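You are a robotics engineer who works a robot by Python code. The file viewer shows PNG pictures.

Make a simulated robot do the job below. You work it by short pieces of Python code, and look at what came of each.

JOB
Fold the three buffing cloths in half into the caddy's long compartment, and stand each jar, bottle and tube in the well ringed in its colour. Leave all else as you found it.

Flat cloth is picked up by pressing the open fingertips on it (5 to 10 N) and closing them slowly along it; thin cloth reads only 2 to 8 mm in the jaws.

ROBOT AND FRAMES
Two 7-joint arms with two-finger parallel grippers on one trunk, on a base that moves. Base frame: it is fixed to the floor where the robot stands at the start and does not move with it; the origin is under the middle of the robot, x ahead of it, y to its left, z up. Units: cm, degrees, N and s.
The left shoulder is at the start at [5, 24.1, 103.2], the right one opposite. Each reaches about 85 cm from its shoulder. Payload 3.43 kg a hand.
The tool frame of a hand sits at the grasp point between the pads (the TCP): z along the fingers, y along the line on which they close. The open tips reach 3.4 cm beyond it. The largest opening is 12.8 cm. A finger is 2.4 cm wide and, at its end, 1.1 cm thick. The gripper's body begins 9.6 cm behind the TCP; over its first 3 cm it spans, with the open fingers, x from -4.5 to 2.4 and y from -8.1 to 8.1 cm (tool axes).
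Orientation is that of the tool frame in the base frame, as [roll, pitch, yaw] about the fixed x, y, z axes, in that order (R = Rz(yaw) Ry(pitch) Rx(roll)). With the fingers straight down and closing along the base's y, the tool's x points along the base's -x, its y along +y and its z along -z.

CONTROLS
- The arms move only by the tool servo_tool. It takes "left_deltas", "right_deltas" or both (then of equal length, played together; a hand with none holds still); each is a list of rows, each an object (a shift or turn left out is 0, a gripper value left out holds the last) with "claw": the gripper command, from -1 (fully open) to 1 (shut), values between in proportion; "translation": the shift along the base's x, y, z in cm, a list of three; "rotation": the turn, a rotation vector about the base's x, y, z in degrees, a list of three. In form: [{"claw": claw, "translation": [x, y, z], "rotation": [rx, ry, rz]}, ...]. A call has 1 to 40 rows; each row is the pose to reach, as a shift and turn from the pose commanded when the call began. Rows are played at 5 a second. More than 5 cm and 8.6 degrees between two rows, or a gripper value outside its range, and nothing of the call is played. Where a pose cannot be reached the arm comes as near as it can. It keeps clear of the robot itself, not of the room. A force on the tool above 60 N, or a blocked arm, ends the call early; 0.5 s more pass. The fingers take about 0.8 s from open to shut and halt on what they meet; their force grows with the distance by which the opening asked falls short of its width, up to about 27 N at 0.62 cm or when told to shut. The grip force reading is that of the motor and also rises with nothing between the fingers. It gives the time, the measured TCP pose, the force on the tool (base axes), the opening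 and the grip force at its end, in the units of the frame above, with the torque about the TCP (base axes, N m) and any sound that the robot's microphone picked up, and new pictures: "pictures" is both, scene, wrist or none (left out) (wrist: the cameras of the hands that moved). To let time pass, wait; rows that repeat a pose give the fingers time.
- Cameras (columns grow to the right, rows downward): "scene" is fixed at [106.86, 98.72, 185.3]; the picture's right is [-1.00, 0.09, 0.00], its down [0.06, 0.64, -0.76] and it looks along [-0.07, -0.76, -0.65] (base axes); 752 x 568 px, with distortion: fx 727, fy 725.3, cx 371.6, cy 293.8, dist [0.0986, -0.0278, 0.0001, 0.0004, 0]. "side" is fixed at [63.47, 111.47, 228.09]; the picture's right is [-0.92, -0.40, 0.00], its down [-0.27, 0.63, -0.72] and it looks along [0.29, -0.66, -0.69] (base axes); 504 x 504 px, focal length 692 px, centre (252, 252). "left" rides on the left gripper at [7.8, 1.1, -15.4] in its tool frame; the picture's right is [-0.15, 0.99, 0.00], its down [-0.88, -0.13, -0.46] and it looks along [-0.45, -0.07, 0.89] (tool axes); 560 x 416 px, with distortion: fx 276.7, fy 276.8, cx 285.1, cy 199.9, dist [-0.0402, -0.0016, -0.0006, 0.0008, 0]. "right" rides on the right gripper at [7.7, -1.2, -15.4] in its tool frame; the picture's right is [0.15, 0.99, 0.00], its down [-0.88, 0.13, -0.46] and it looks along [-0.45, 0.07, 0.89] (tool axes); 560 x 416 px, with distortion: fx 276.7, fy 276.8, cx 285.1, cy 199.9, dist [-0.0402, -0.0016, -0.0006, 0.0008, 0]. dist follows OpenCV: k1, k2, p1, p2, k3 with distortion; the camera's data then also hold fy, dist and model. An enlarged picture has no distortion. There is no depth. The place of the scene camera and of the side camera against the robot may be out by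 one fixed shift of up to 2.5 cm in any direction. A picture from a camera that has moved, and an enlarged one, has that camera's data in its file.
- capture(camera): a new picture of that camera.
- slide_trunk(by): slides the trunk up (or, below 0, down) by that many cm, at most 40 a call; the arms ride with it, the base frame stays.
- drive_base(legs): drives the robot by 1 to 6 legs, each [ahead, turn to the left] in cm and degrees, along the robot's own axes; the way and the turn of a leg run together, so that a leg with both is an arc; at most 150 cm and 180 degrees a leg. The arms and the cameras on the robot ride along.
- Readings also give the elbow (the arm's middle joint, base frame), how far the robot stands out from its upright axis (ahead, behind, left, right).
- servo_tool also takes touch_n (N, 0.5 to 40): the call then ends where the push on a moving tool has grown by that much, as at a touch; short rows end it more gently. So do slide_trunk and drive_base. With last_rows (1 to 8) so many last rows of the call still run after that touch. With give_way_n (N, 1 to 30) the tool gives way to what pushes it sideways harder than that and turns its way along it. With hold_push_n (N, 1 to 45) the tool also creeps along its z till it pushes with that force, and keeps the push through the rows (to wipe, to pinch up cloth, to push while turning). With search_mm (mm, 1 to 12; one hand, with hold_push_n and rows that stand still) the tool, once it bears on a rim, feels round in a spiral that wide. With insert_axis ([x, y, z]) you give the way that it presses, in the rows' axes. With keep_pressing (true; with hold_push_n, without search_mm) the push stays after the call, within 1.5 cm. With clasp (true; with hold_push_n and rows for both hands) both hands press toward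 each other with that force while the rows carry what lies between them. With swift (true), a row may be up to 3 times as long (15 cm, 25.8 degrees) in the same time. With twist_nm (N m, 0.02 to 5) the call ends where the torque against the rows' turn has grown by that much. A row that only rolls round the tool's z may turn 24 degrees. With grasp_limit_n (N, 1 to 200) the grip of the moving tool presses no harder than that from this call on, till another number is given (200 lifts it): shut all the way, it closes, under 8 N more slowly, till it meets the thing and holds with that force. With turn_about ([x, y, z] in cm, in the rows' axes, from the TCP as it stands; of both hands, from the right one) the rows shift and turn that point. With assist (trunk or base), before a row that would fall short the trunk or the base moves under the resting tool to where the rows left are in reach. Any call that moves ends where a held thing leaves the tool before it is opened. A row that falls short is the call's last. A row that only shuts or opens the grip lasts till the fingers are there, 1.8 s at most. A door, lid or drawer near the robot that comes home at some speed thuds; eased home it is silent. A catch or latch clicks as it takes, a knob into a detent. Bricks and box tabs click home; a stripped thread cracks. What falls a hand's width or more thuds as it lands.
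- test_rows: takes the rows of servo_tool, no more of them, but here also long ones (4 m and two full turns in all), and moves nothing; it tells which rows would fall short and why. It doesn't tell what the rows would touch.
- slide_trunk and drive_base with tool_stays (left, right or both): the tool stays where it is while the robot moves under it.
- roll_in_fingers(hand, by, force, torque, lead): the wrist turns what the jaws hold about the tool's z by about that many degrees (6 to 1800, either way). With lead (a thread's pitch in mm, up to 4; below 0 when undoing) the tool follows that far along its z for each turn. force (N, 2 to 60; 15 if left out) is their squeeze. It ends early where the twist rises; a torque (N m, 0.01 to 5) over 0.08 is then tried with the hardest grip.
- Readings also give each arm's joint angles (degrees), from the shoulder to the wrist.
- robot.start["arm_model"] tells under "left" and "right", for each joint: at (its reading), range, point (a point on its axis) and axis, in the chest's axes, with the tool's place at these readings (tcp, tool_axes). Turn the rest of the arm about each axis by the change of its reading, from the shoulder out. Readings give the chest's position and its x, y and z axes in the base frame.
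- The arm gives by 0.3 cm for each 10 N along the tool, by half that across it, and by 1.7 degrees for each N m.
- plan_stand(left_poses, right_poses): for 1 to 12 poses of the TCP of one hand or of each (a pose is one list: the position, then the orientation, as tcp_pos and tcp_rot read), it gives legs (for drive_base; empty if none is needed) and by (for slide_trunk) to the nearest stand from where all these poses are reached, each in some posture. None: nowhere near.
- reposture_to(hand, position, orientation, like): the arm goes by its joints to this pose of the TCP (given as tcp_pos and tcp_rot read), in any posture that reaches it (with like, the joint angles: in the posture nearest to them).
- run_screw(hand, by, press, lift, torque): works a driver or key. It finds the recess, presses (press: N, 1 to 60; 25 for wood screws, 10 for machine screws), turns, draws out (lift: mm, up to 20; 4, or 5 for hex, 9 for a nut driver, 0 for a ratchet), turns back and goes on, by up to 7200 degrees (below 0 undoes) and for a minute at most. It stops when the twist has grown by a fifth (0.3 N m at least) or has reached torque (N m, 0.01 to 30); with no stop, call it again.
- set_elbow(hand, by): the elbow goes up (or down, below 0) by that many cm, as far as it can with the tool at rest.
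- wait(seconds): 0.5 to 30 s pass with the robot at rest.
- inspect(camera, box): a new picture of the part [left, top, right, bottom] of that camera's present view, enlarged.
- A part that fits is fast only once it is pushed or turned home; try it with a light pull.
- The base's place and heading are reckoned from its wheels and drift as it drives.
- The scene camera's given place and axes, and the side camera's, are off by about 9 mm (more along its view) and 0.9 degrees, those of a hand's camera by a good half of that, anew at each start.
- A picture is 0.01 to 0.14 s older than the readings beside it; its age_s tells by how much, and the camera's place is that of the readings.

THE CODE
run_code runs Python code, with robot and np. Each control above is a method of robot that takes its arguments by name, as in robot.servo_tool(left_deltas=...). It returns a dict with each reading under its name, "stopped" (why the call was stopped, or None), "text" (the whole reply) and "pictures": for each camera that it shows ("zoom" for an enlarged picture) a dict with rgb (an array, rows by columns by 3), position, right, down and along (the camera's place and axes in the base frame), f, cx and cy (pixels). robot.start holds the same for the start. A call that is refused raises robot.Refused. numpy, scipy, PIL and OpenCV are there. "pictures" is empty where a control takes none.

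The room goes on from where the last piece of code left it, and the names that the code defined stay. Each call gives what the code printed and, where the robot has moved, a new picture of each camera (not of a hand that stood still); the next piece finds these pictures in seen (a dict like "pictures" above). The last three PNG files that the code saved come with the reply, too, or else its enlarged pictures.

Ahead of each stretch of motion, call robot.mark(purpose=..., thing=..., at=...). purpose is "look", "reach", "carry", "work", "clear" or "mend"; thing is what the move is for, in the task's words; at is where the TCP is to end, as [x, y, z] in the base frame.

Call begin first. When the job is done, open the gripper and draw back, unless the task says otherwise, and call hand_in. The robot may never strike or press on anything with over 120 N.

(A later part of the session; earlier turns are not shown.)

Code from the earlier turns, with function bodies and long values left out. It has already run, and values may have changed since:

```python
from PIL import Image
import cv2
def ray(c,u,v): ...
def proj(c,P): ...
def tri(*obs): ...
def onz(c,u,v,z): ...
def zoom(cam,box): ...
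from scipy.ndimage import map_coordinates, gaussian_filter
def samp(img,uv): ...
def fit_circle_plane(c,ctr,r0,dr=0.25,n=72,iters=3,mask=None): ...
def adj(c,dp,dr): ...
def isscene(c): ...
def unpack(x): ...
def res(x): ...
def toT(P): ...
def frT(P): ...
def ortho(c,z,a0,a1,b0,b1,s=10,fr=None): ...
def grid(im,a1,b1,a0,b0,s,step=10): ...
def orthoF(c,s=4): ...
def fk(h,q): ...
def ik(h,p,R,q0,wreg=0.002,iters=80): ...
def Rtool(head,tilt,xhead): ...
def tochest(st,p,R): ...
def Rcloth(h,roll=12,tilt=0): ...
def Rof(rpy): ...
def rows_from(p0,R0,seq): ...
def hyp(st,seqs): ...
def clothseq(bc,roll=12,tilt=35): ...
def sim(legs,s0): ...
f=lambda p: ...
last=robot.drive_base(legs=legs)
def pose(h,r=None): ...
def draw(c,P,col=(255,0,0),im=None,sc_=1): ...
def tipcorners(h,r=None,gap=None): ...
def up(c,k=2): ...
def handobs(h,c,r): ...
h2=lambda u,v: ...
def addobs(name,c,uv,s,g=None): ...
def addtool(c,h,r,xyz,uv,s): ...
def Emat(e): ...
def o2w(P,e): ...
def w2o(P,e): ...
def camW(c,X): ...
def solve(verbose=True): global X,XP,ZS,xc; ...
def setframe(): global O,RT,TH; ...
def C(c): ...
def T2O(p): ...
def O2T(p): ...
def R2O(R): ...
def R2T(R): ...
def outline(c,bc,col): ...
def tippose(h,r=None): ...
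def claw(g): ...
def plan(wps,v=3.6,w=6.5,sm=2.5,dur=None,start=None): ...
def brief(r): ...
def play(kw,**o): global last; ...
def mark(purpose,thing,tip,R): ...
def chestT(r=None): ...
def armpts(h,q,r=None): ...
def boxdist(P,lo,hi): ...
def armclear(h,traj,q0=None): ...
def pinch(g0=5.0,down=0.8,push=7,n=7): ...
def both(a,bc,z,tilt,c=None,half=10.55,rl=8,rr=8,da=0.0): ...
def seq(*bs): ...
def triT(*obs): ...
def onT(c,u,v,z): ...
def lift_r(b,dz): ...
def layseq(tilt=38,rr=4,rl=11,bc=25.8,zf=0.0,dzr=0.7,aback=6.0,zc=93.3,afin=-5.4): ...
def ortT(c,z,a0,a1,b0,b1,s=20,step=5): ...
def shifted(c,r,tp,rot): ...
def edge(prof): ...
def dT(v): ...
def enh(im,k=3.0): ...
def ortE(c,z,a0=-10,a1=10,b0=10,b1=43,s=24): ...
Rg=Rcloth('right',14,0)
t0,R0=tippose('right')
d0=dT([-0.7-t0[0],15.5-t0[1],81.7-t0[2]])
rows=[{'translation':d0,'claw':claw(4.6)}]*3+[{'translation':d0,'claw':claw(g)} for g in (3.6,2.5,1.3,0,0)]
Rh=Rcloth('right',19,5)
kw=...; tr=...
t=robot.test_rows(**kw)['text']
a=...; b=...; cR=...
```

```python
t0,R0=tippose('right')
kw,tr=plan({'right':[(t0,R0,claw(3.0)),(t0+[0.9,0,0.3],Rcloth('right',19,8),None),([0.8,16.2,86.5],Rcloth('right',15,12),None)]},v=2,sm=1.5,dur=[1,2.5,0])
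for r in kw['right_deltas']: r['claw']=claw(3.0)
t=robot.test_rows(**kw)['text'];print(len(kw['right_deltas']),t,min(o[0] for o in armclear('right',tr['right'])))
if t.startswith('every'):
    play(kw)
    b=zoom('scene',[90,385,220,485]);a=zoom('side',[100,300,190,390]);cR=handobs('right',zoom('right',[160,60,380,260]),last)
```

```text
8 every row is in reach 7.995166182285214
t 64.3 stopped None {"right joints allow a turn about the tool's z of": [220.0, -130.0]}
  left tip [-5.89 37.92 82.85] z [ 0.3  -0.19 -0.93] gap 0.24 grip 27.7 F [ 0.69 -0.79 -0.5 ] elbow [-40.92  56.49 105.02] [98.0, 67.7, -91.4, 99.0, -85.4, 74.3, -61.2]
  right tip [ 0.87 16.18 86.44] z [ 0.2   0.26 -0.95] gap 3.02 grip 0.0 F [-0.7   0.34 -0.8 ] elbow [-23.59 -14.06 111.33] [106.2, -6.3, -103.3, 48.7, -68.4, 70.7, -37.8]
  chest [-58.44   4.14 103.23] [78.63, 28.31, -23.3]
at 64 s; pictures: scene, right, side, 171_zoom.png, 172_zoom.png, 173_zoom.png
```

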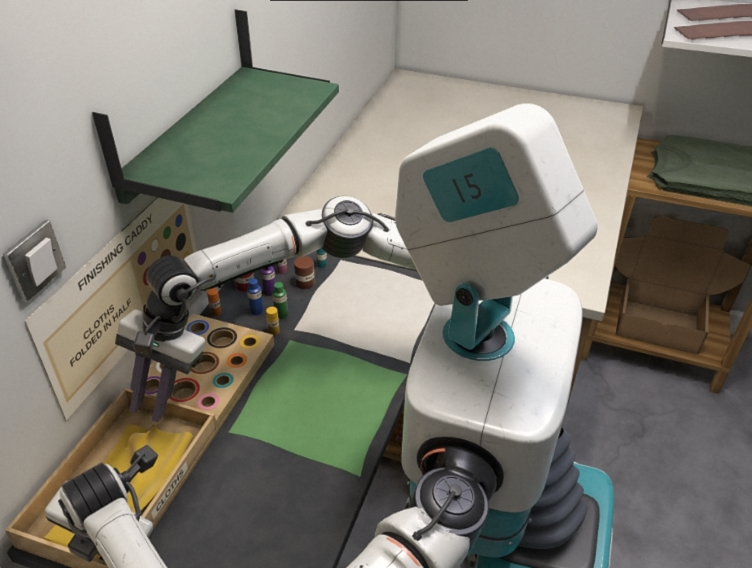

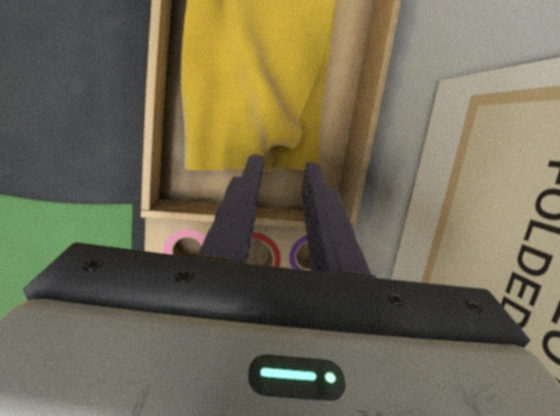

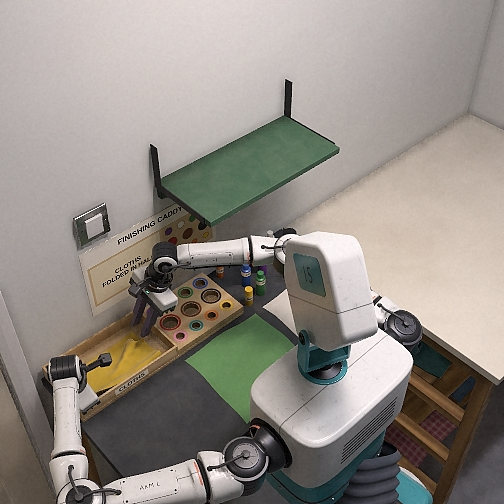

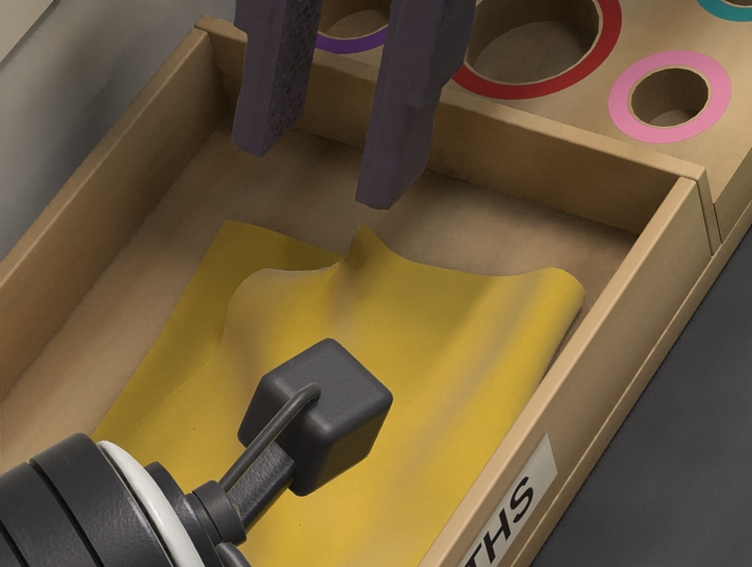

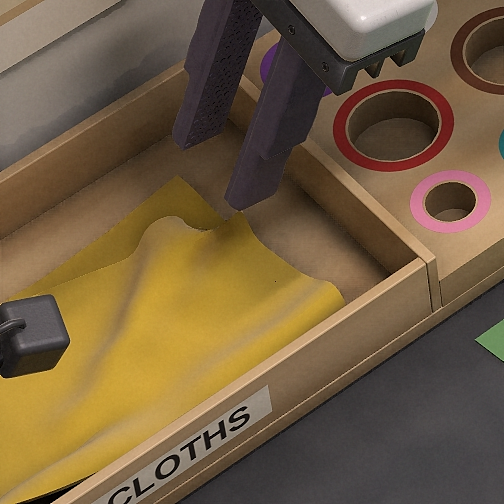

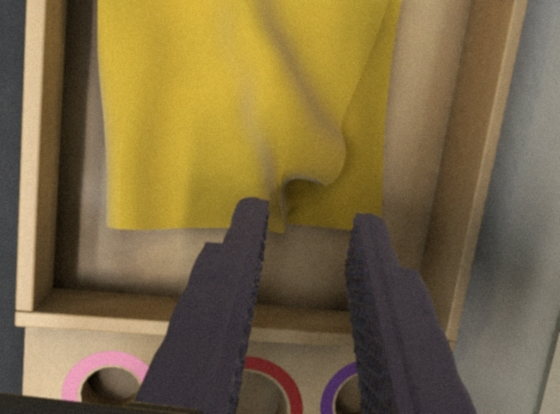

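```python
print('peak',triT((b,361,226),(a,240,210)),triT((b,361,226),(a,240,210),(cR,284,233)))
print('hood',triT((b,255,271),(a,160,217)),triT((b,240,285),(a,148,226)))
print('B corner',triT((b,227,220),(a,178,176)))
b2=zoom('scene',[118,412,178,457]);a2=zoom('side',[118,315,158,355]);c2=handobs('right',zoom('right',[235,115,325,185]),last)
Image.fromarray(enh(b2['rgb'],1.5)).save('o1.png');Image.fromarray(enh(a2['rgb'],1.5)).save('o2.png');Image.fromarray(enh(c2['rgb'],1.5)).save('o3.png')
```

```text
peak (array([ 0.99, 15.69, 82.59]), 0.02) (array([ 0.93, 15.66, 82.61]), 0.11)
hood (array([ 1.91, 19.4 , 84.35]), 0.02) (array([ 1.92, 20.09, 84.38]), 0.1)
B corner (array([ 5.89, 16.05, 81.13]), 0.03)
at 64 s; pictures: o1.png, o2.png, o3.png
```

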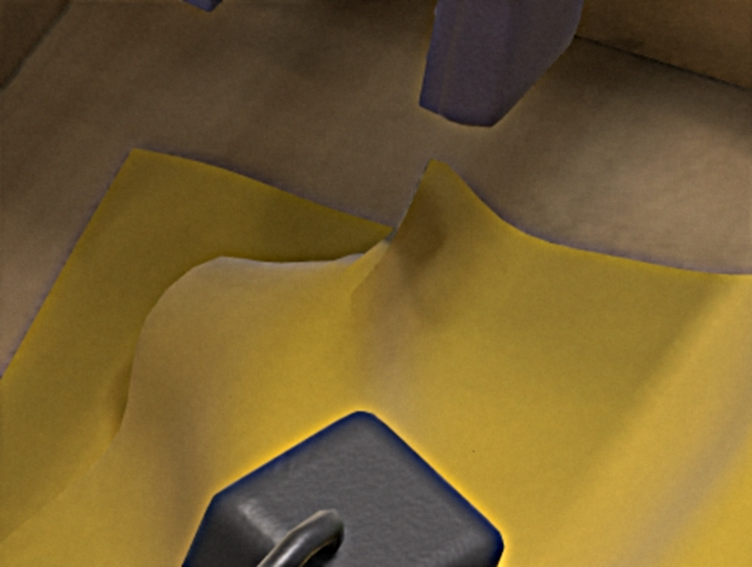

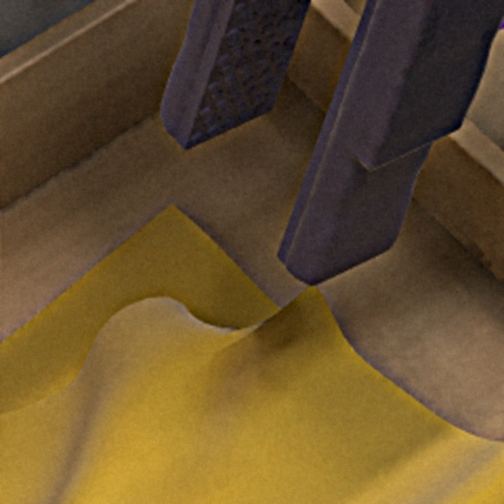

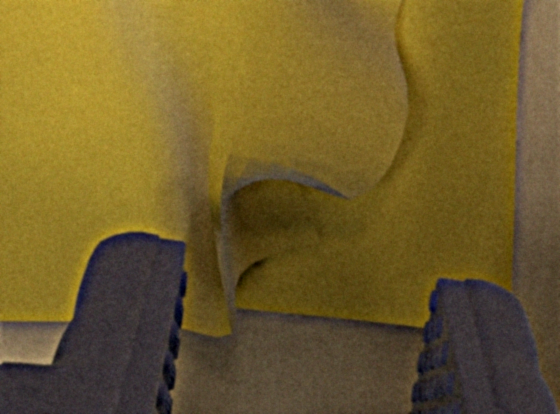

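```python
Rg=Rcloth('right',17,3)
kw,tr=plan({'right':[([0.95,14.9,83.6],Rg,claw(2.2)),([1.0,15.25,81.95],Rg,None)]},v=1.6,sm=1.5)
for r in kw['right_deltas']: r['claw']=claw(2.2)
e=kw['right_deltas'][-1];kw['right_deltas']+= [dict(e,claw=1.0)]*2
t=robot.test_rows(**kw)['text'];print(len(kw['right_deltas']),t,min(o[0] for o in armclear('right',tr['right'])))
if t.startswith('every'):
    play(kw)
    if last['right_finger_gap']>0.05:
        kw,tr=plan({'right':[([1.3,15.25,84.0],Rcloth('right',17,7),1),([2.6,15.3,84.4],Rcloth('right',16,12),1)]},v=1.0,sm=1.5)
        t=robot.test_rows(**kw)['text'];print(t,min(o[0] for o in armclear('right',tr['right'])))
        if t.startswith('every'): play(kw)
    b=zoom('scene',[90,385,220,485]);a=zoom('side',[100,300,190,390]);cR=handobs('right',zoom('right',[200,80,380,230]),last)
```

```text
7 every row is in reach 8.41126753527732
t 66.5 stopped None {'left_mean force': [0.0, -0.59, -0.32], 'right_mean force': [-0.39, 0.56, -1.24], "right joints allow a turn about the tool's z of": [220.0, -120.0]}
  left tip [-5.9  37.92 82.85] z [ 0.3  -0.19 -0.93] gap 0.24 grip 27.5 F [ 0.38 -0.6  -0.2 ] elbow [-40.92  56.49 105.02] [98.0, 67.7, -91.4, 99.0, -85.4, 74.3, -61.2]
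  right tip [ 0.94 15.28 81.98] z [ 0.05  0.29 -0.96] gap 0.19 grip 26.2 F [-0.66  0.25 -1.4 ] elbow [-23.2  -12.01 107.33] [98.5, -10.0, -101.3, 33.7, -64.2, 76.4, -47.8]
  chest [-58.44   4.14 103.23] [78.63, 28.31, -23.3]
every row is in reach 9.91807656205181
t 68.1 stopped None {"right joints allow a turn about the tool's z of": [220.0, -130.0]}
  left tip [-5.88 37.91 82.85] z [ 0.3  -0.19 -0.93] gap 0.24 grip 26.8 F [ 0.47 -0.55  0.2 ] elbow [-40.92  56.49 105.02] [98.0, 67.7, -91.4, 99.0, -85.4, 74.3, -61.2]
  right tip [ 2.66 15.3  84.43] z [ 0.2   0.28 -0.94] gap 0.19 grip 26.6 F [-1.29  1.39 -0.8 ] elbow [-23.11 -14.39 109.83] [103.2, -5.6, -103.5, 46.3, -69.4, 68.5, -40.3]
  chest [-58.43   4.13 103.23] [78.63, 28.3, -23.3]
at 68 s; pictures: scene, right, side, 182_zoom.png, 183_zoom.png, 184_zoom.png
```

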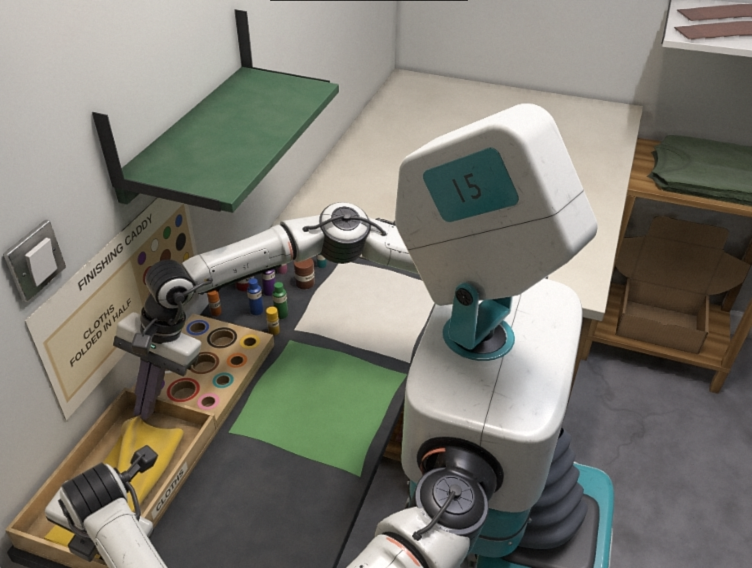

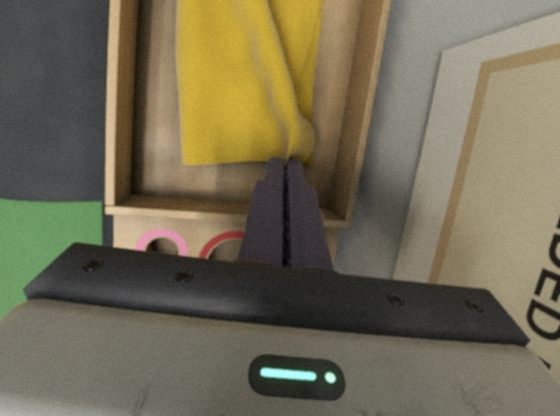

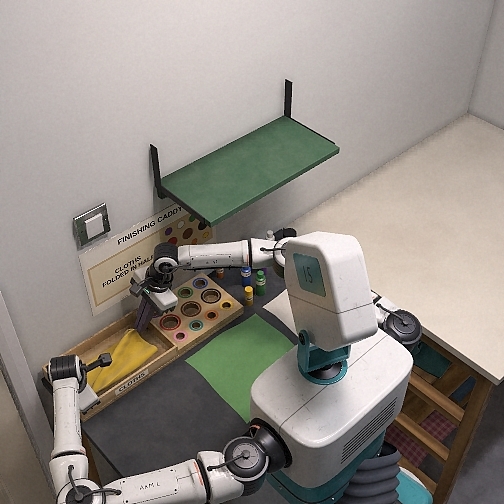

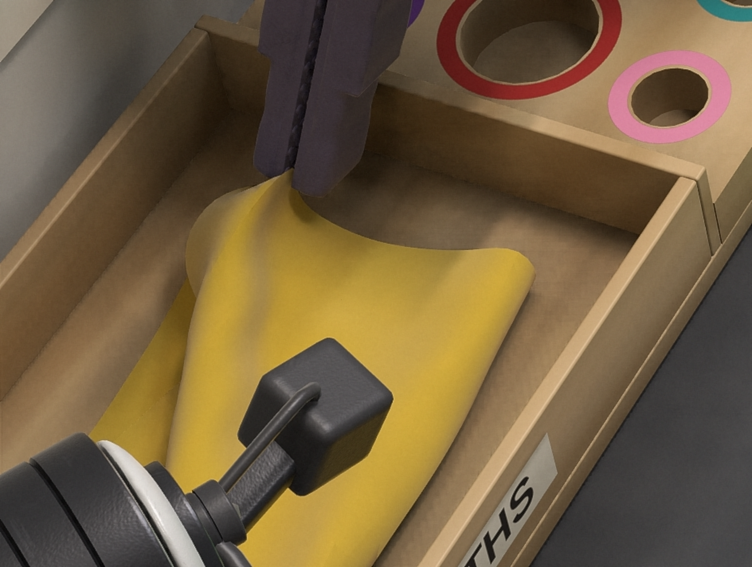

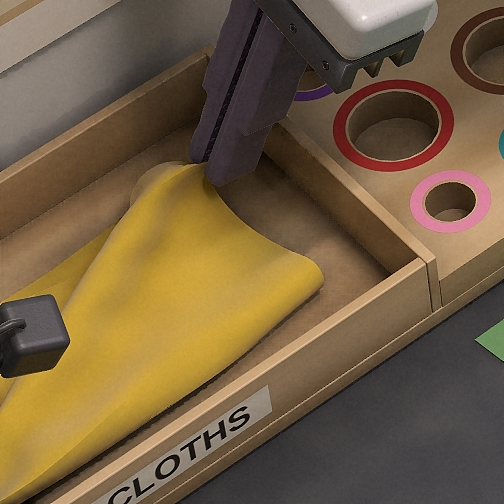

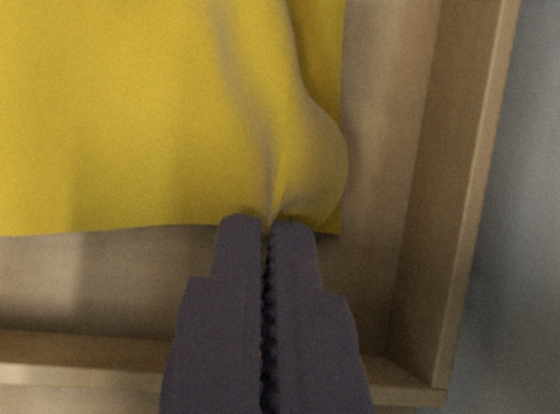

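```python
print('B corner',onT(cR,340,234,81.15),'fold',triT((b,534,272),(a,323,278)),'hood',triT((b,186,250),(a,131,200)),onT(cR,348,170,83.3))
c2=handobs('right',zoom('right',[245,120,335,190]),last);Image.fromarray(enh(c2['rgb'],1.5)).save('o1.png')
cL=handobs('left',zoom('left',[120,0,360,250]),last);a2=zoom('side',[70,300,190,420])
Image.fromarray(np.hstack([ortE(cL,81.4),ortE(a2,81.4)])).save('o2.png')
```

```text
B corner [ 6.08 15.91 81.15] fold (array([-4.57, 14.98, 81.96]), 0.04) hood (array([ 3.95, 19.69, 84.43]), 0.29) [ 5.22 17.88 83.3 ]
at 68 s; pictures: o1.png, o2.png
```

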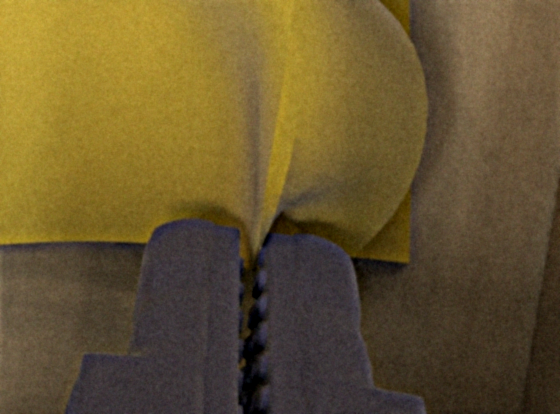

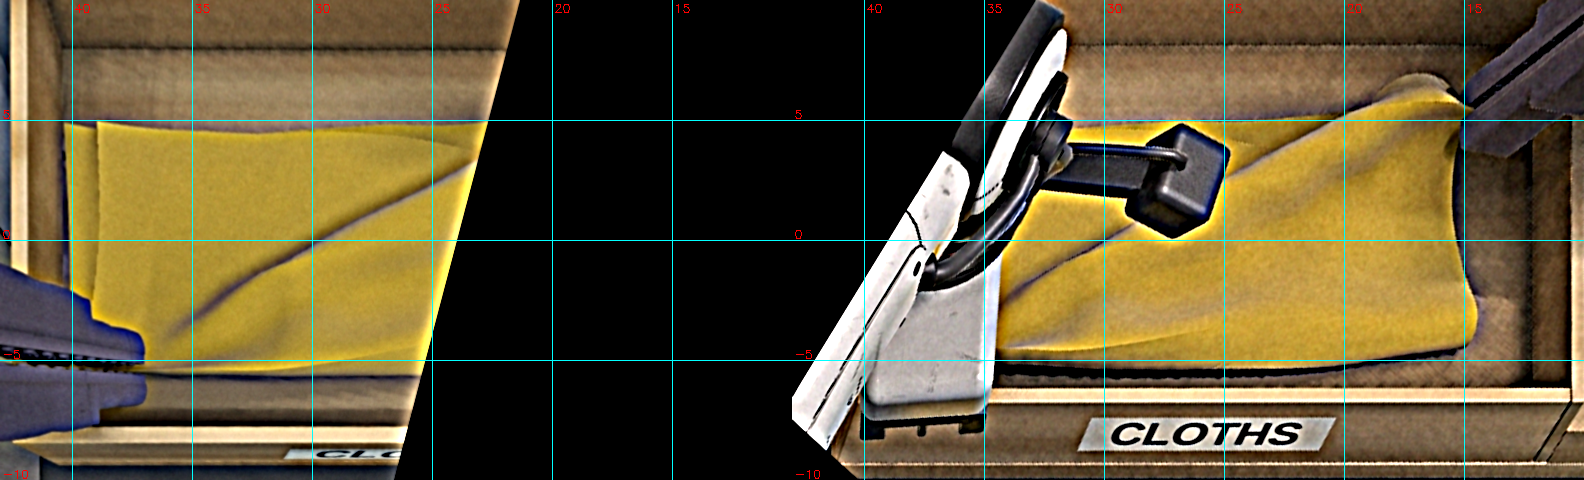

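```python
Rh=Rcloth('right',13,20)
kw,tr=plan({'right':[([4.4,16.0,83.8],Rh,1),([4.3,16.1,83.0],Rh,1),([3.9,16.1,82.5],Rh,1)]},v=0.9,sm=1.5)
e=kw['right_deltas'][-1];kw['right_deltas']+=[dict(e,claw=claw(2.0))]
t=robot.test_rows(**kw)['text'];print(len(kw['right_deltas']),t,min(o[0] for o in armclear('right',tr['right'])))
if t.startswith('every'):
    play(kw)
    kw,tr=plan({'right':[([3.2,15.8,85.0],Rh,None),([0.5,15.6,87.5],Rh,None)]},v=2,sm=1.5)
    print(min(o[0] for o in armclear('right',tr['right'])))
    mark('clear','yellow buffing cloth',[0.5,15.6,87.5],Rh)
    play(kw)
    b=zoom('scene',[90,385,220,485]);a=zoom('side',[70,300,190,420]);cR=handobs('right',zoom('right',[160,0,400,230]),last)
```

```text
7 every row is in reach 9.985719961884627
t 70.1 stopped None {"right joints allow a turn about the tool's z of": [210.0, -140.0]}
  left tip [-5.9  37.92 82.85] z [ 0.3  -0.19 -0.93] gap 0.24 grip 27.5 F [-0.1  -0.26  0.5 ] elbow [-40.92  56.49 105.02] [98.0, 67.7, -91.4, 99.0, -85.4, 74.3, -61.2]
  right tip [ 3.86 16.07 82.49] z [ 0.33  0.22 -0.92] gap 2.0 grip 0.0 F [-0.1  -0.26 -0.4 ] elbow [-23.27 -13.8  109.93] [103.9, -6.7, -108.5, 52.2, -76.6, 61.4, -33.0]
  chest [-58.43   4.13 103.23] [78.63, 28.31, -23.3]
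7.62089832350345
t 71.6 stopped None {"right joints allow a turn about the tool's z of": [210.0, -140.0]}
  left tip [-5.89 37.92 82.85] z [ 0.3  -0.19 -0.93] gap 0.24 grip 27.0 F [ 0.75 -0.21  0.6 ] elbow [-40.92  56.49 105.02] [98.0, 67.7, -91.4, 99.0, -85.4, 74.4, -61.2]
  right tip [ 0.5  15.61 87.55] z [ 0.34  0.22 -0.91] gap 2.0 grip 0.1 F [-0.5   0.87 -1.  ] elbow [-24.2  -16.09 114.23] [112.0, -2.6, -107.6, 63.1, -74.1, 63.8, -27.1]
  chest [-58.43   4.13 103.17] [78.63, 28.31, -23.3]
at 72 s; pictures: scene, right, side, 192_zoom.png, 193_zoom.png, 194_zoom.png
```

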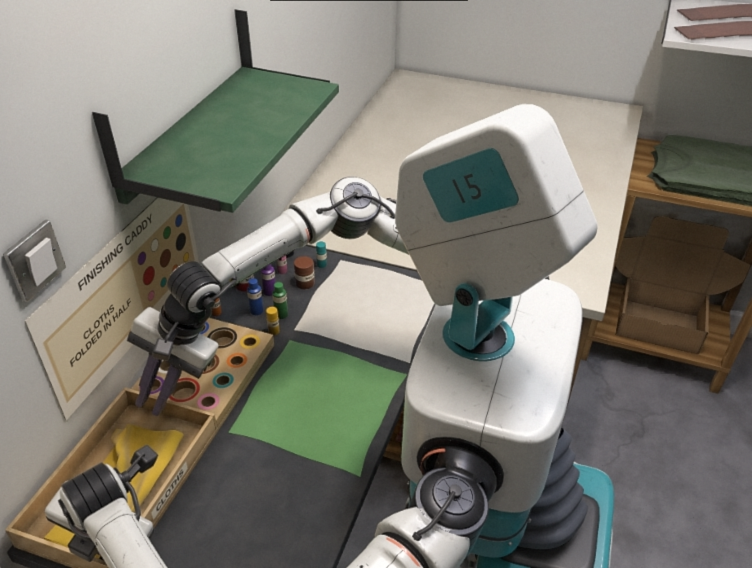

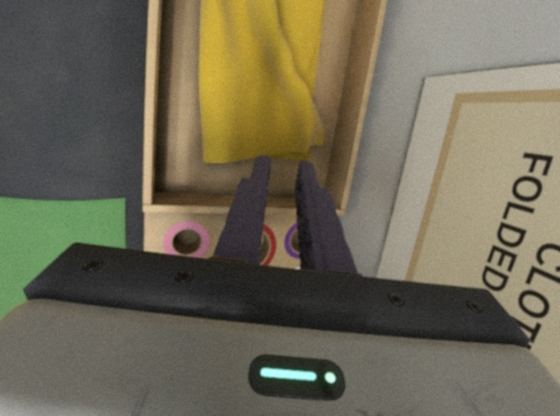

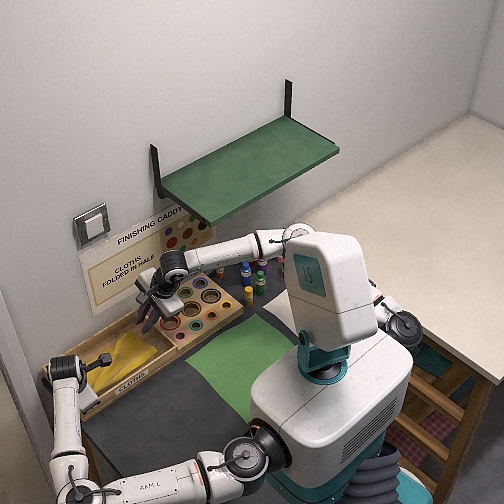

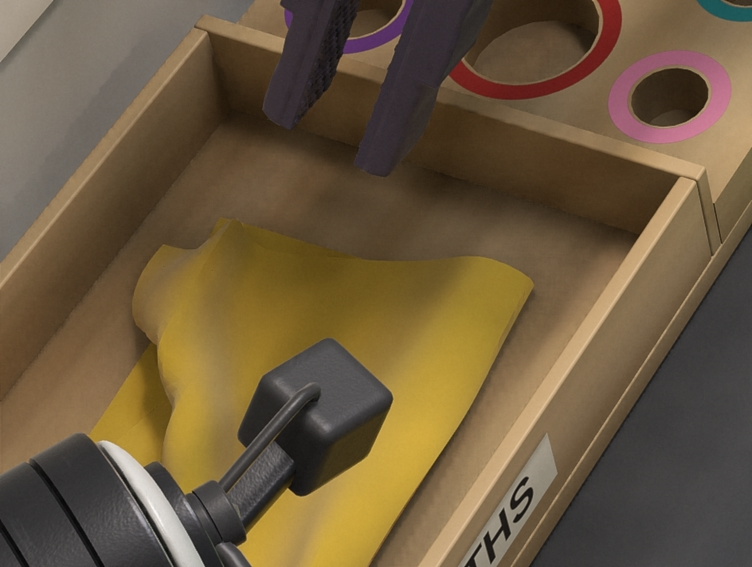

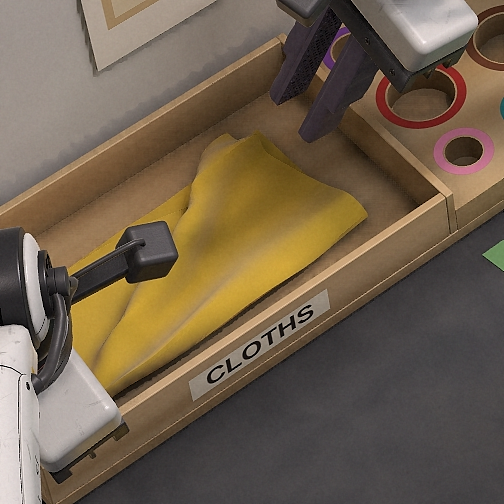

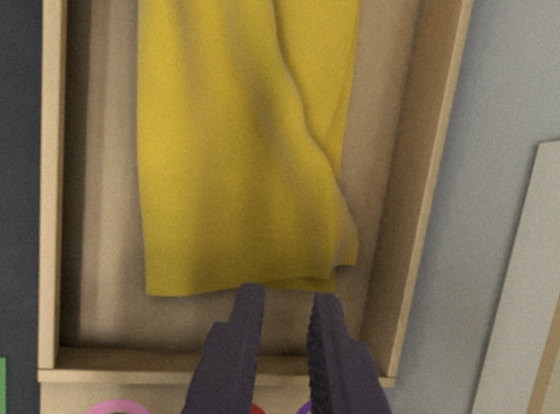

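```python
print('T corner',triT((b,163,244),(a,225,133)),triT((b,163,244),(a,225,133),(cR,356,264)),'B corner',onT(cR,335,292,81.15),'peak',triT((b,233,220),(a,259,133)),'fold',triT((b,533,286),(a,368,214)))
print('ridge',triT((b,158,350),(a,192,185),(cR,322,150)),triT((b,165,440),(a,180,220),(cR,290,70)))
cL=handobs('left',zoom('left',[120,0,360,250]),last)
Image.fromarray(np.vstack([np.hstack([ortE(cL,81.5),ortE(cR,81.5)]),np.hstack([ortE(a,81.5),ortE(b,81.5)])])).save('o1.png')
Image.fromarray(cL['rgb']).save('o2.png')
```

```text
T corner (array([ 6.6 , 18.11, 82.06]), 0.03) (array([ 7.14, 17.71, 81.3 ]), 0.12) B corner [ 6.14 15.91 81.15] peak (array([ 5.26, 16.42, 81.85]), 0.01) fold (array([-4.36, 14.93, 81.14]), 0.06)
ridge (array([ 2.83, 22.82, 84.18]), 0.21) (array([ 0.54, 25.46, 84.72]), 0.31)
at 72 s; pictures: o1.png, o2.png
```

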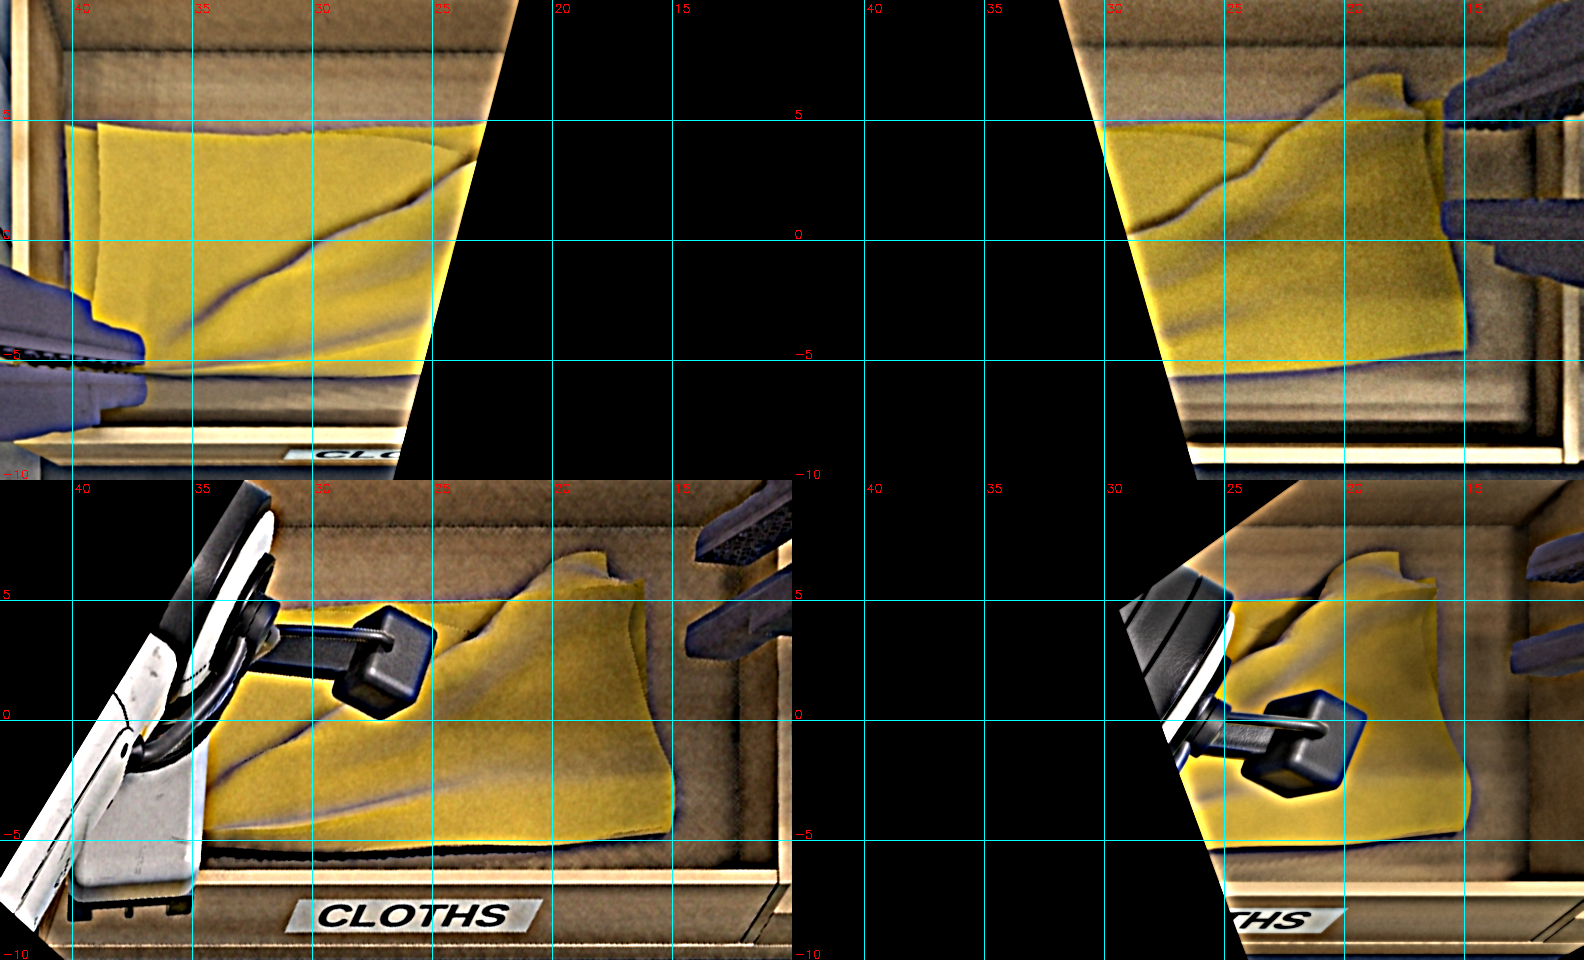

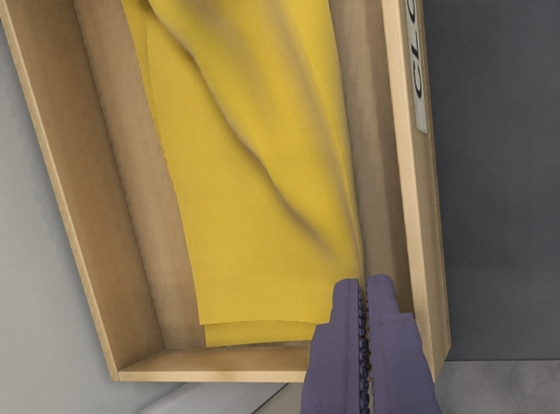

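```python
b2=zoom('scene',[135,415,195,460]);a2=zoom('side',[130,322,170,362]);c2=handobs('right',zoom('right',[190,125,280,190]),last)
def yel(im):
    f=gaussian_filter(im.astype(float),(1.5,1.5,0));return (f[...,1]-f[...,2])/(f[...,1]+1)
def topedge(c,xs,y0,y1,top=True):
    m=yel(c['rgb']);out=[]
    for x in xs:
        g=np.gradient(m[y0:y1,x]);j=g.argmax() if top else g.argmin();out.append((x,y0+j))
    return np.array(out,float)
e1=topedge(b2,range(330,690,12),120,330);e2=topedge(c2,range(85,400,3),150,300,False)
for u,v in e1:
    best=min(((tri((C(b2),u,v),(C(c2),x,y))) for x,y in e2),key=lambda t:t[1]) if False else None
Cb,Cc=C(b2),C(c2)
for u,v in e1:
    p,e=min((tri((Cb,u,v),(Cc,x,y)) for x,y in e2),key=lambda t:t[1]);print(int(u),int(v),toT(p),round(e,2))
i1=enh(b2['rgb'],1.5);i2=enh(c2['rgb'],1.5)
for u,v in e1: cv2.circle(i1,(int(u),int(v)),2,(255,0,0),-1)
for u,v in e2: cv2.circle(i2,(int(u),int(v)),1,(255,0,0),-1)
Image.fromarray(i1).save('o1.png');Image.fromarray(i2).save('o2.png');Image.fromarray(enh(a2['rgb'],1.5)).save('o3.png')
```

```text
330 200 [-0.36 15.51 81.24] 0.0
342 200 [-0.51 15.47 81.25] 0.01
354 199 [-0.71 15.43 81.32] 0.0
366 198 [-0.91 15.41 81.4 ] 0.0
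378 197 [-1.09 15.36 81.45] 0.01
390 197 [-1.24 15.33 81.47] 0.01
402 195 [-1.44 15.3  81.57] 0.01
414 194 [-1.63 15.26 81.63] 0.0
426 192 [-1.83 15.25 81.74] 0.0
438 191 [-2.   15.2  81.78] 0.0
450 189 [-2.2  15.18 81.89] 0.0
462 189 [-2.38 15.14 81.92] 0.0
474 189 [-2.55 15.1  81.95] 0.0
486 190 [-2.73 15.07 81.97] 0.01
498 192 [-2.89 15.04 81.97] 0.01
510 194 [-3.09 15.02 81.99] 0.01
522 198 [-3.26 15.   81.94] 0.0
534 202 [-3.42 14.97 81.9 ] 0.0
546 207 [-3.57 14.95 81.82] 0.01
558 213 [-3.73 14.91 81.71] 0.01
570 219 [-3.91 14.9  81.65] 0.01
582 226 [-4.06 14.88 81.53] 0.0
594 235 [-4.21 14.85 81.37] 0.0
606 249 [-4.34 14.82 81.08] 0.01
618 325 [-3.87 14.44 78.68] 0.0
630 238 [-4.6  14.82 81.37] 0.14
642 211 [-4.77 14.83 81.99] 0.26
654 138 [-5.14 14.97 83.83] 0.46
666 202 [-4.9  14.73 82.05] 0.43
678 221 [-4.87 14.61 81.45] 0.48
at 72 s; pictures: o1.png, o2.png, o3.png
```

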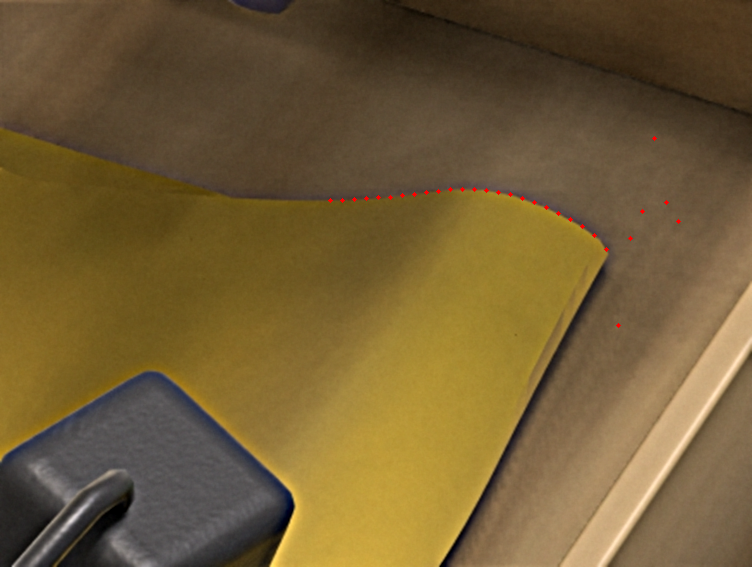

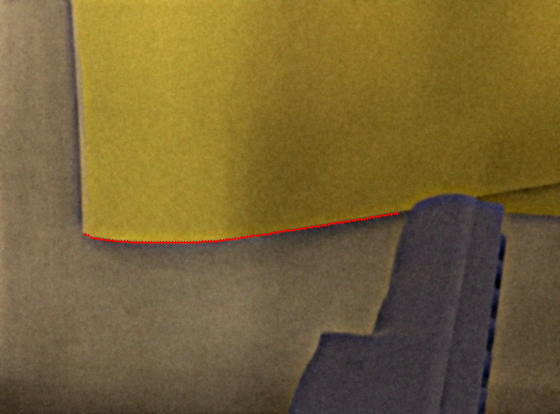

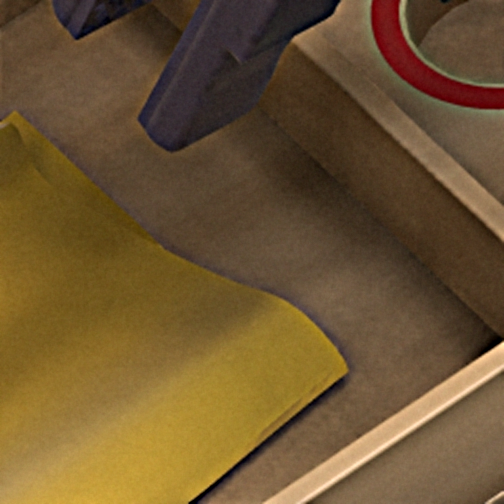

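```python
Rg=Rcloth('right',11,2)
kw,tr=plan({'right':[([-2.8,14.9,83.6],Rg,claw(2.0)),([-2.8,15.15,81.68],Rg,None)]},v=1.8,sm=1.5)
for r in kw['right_deltas']: r['claw']=claw(2.0)
e=kw['right_deltas'][-1];kw['right_deltas']+= [dict(e),dict(e,claw=1.0),dict(e,claw=1.0)]
t=robot.test_rows(**kw)['text'];print(len(kw['right_deltas']),t,min(o[0] for o in armclear('right',tr['right'])))
if t.startswith('every'):
    mark('mend','yellow buffing cloth',[-2.8,15.15,81.7],Rg)
    play(kw)
    b=zoom('scene',[90,385,220,485]);cR=handobs('right',zoom('right',[200,80,380,230]),last)
```

```text
9 every row is in reach 7.604329950441225
t 78.4 stopped None {'left_mean force': [0.37, -0.92, 0.67], 'right_mean force': [0.48, 0.4, -1.58], "right joints allow a turn about the tool's z of": [220.0, -130.0]}
  left tip [-5.9  37.92 82.85] z [ 0.3  -0.19 -0.93] gap 0.24 grip 27.2 F [ 0.6  -0.83  0.7 ] elbow [-40.92  56.49 105.02] [98.0, 67.7, -91.4, 99.0, -85.4, 74.4, -61.2]
  right tip [-2.81 15.13 81.61] z [ 0.03  0.19 -0.98] gap 0.0 grip 0.1 F [ 0.29  0.57 -1.5 ] elbow [-23.27 -12.81 109.03] [102.0, -8.6, -104.8, 45.3, -64.5, 77.0, -38.5]
  chest [-58.44   4.14 103.17] [78.63, 28.31, -23.3]
at 78 s; pictures: scene, right, side, 202_zoom.png, 203_zoom.png
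```

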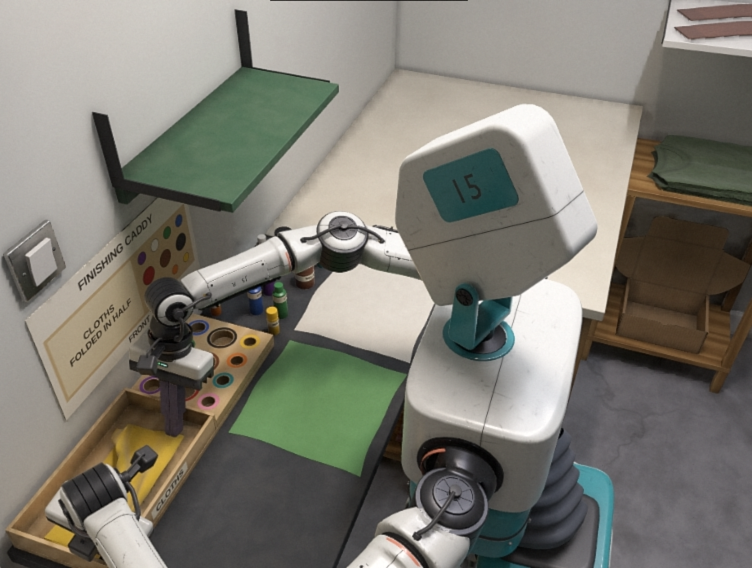

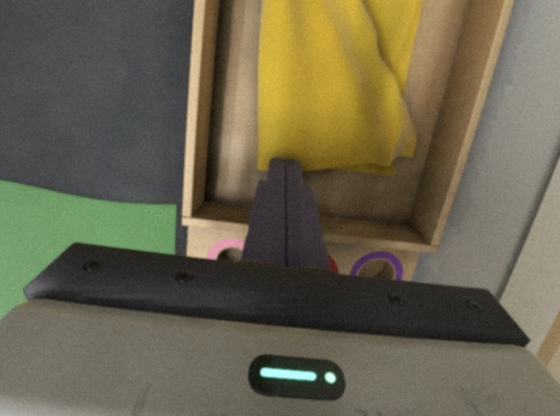

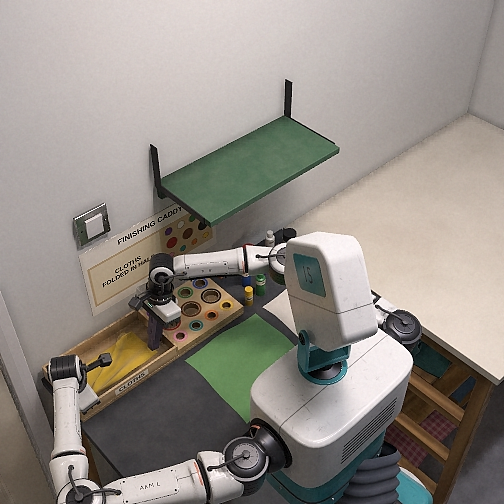

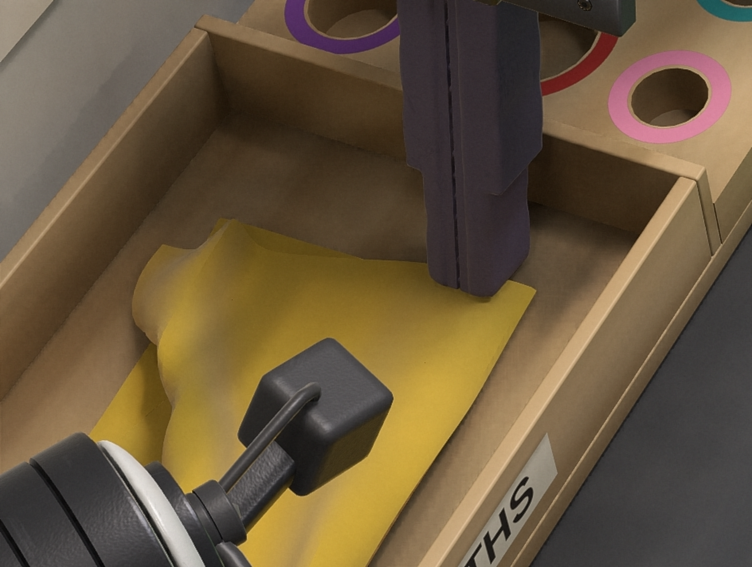

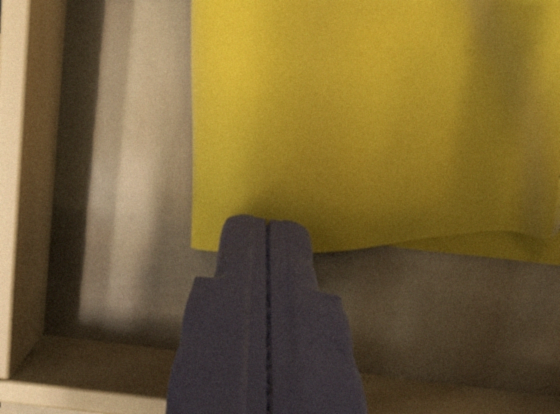

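```python
tl,Rl=tippose('left');t0,R0=tippose('right')
RL,RR=Rcloth('left',8),Rcloth('right',8)
wl=[(tl,Rl,claw(1.1)),(tl,Rl,None),(tl+[-0.3,0.3,4.5],Rl,None),([-14,30,89.5],Rcloth('left',9,8),claw(4.7)),([-23.25,9.0,86],RL,None),([-23.25,9.0,81.0],RL,None)]
wr=[(t0,R0,claw(1.1)),(t0+[0,0,1.5],R0,None),(t0+[-0.5,-0.3,5.5],R0,None),([-14,8,89.5],RR,claw(4.7)),([-24.0,-12.2,86],RR,None),([-24.0,-12.2,81.0],RR,None)]
kw,tr=plan({'left':wl,'right':wr},v=3.4,sm=2,dur=[1,2,2,0,0,2])
for r in kw['left_deltas'][:4]+kw['right_deltas'][:4]: r['claw']=claw(1.1)
t=robot.test_rows(**kw)['text'];print(len(kw['right_deltas']),t,min(o[0] for o in armclear('right',tr['right'])))
print(np.array([np.r_[a[0],b[0]] for a,b in zip(tr['left'],tr['right'])]))
if t.startswith('every'):
    mark('reach','green buffing cloth',[-23.25,9.0,80.3],RL)
    play(kw)
    V6={k:dict(v) for k,v in last['pictures'].items()};L6=last
    a=zoom('side',[40,290,190,420]);b=zoom('scene',[0,380,230,568])
```

```text
20 every row is in reach 5.218048435924776
[[ -5.9   37.92  82.85  -2.81  15.13  81.61]
 [ -5.9   37.92  82.85  -2.81  15.13  81.8 ]
 [ -5.9   37.92  82.85  -2.81  15.13  82.33]
 [ -5.93  37.95  83.36  -2.86  15.1   83.33]
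 [ -6.03  38.05  84.88  -3.03  15.    84.91]
 [ -6.56  37.73  86.73  -3.79  14.52  86.58]
 [ -7.97  36.34  87.82  -5.74  13.28  87.64]
 [ -9.99  34.23  88.4   -8.5   11.51  88.27]
 [-12.01  32.09  88.95 -11.28   9.74  88.89]
 [-13.85  29.71  89.22 -13.69   7.65  89.2 ]
 [-15.36  26.92  88.99 -15.47   5.04  88.99]
 [-16.68  23.91  88.48 -16.9    2.14  88.48]
 [-18.01  20.89  87.98 -18.34  -0.76  87.98]
 [-19.34  17.88  87.48 -19.77  -3.66  87.48]
 [-20.67  14.87  86.98 -21.21  -6.56  86.98]
 [-21.99  11.86  86.47 -22.64  -9.45  86.47]
 [-22.93   9.73  85.4  -23.65 -11.5   85.4 ]
 [-23.25   9.    83.43 -24.   -12.2   83.43]
 [-23.25   9.    81.65 -24.   -12.2   81.65]
 [-23.25   9.    81.   -24.   -12.2   81.  ]]
t 83.3 stopped None {"left joints allow a turn about the tool's z of": [170.0, -220.0], "right joints allow a turn about the tool's z of": [200.0, -150.0]}
  left tip [-23.27   8.98  80.96] z [ 0.   -0.14 -0.99] gap 4.75 grip 0.1 F [ 0.74 -0.43  2.8 ] elbow [-26.9   42.55 109.12] [102.6, 30.0, -94.3, 118.8, -79.3, 78.5, -3.1]
  right tip [-24.   -12.22  81.01] z [ 0.    0.14 -0.99] gap 4.81 grip 0.1 F [-0.6   0.83 -0.6 ] elbow [-34.94 -43.71 111.63] [117.6, 54.4, -111.0, 129.6, -74.1, 74.1, -18.0]
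  chest [-58.43   4.13 103.21] [78.63, 28.31, -23.3]
at 83 s; pictures: scene, right, left, side, 207_zoom.png, 208_zoom.png
```

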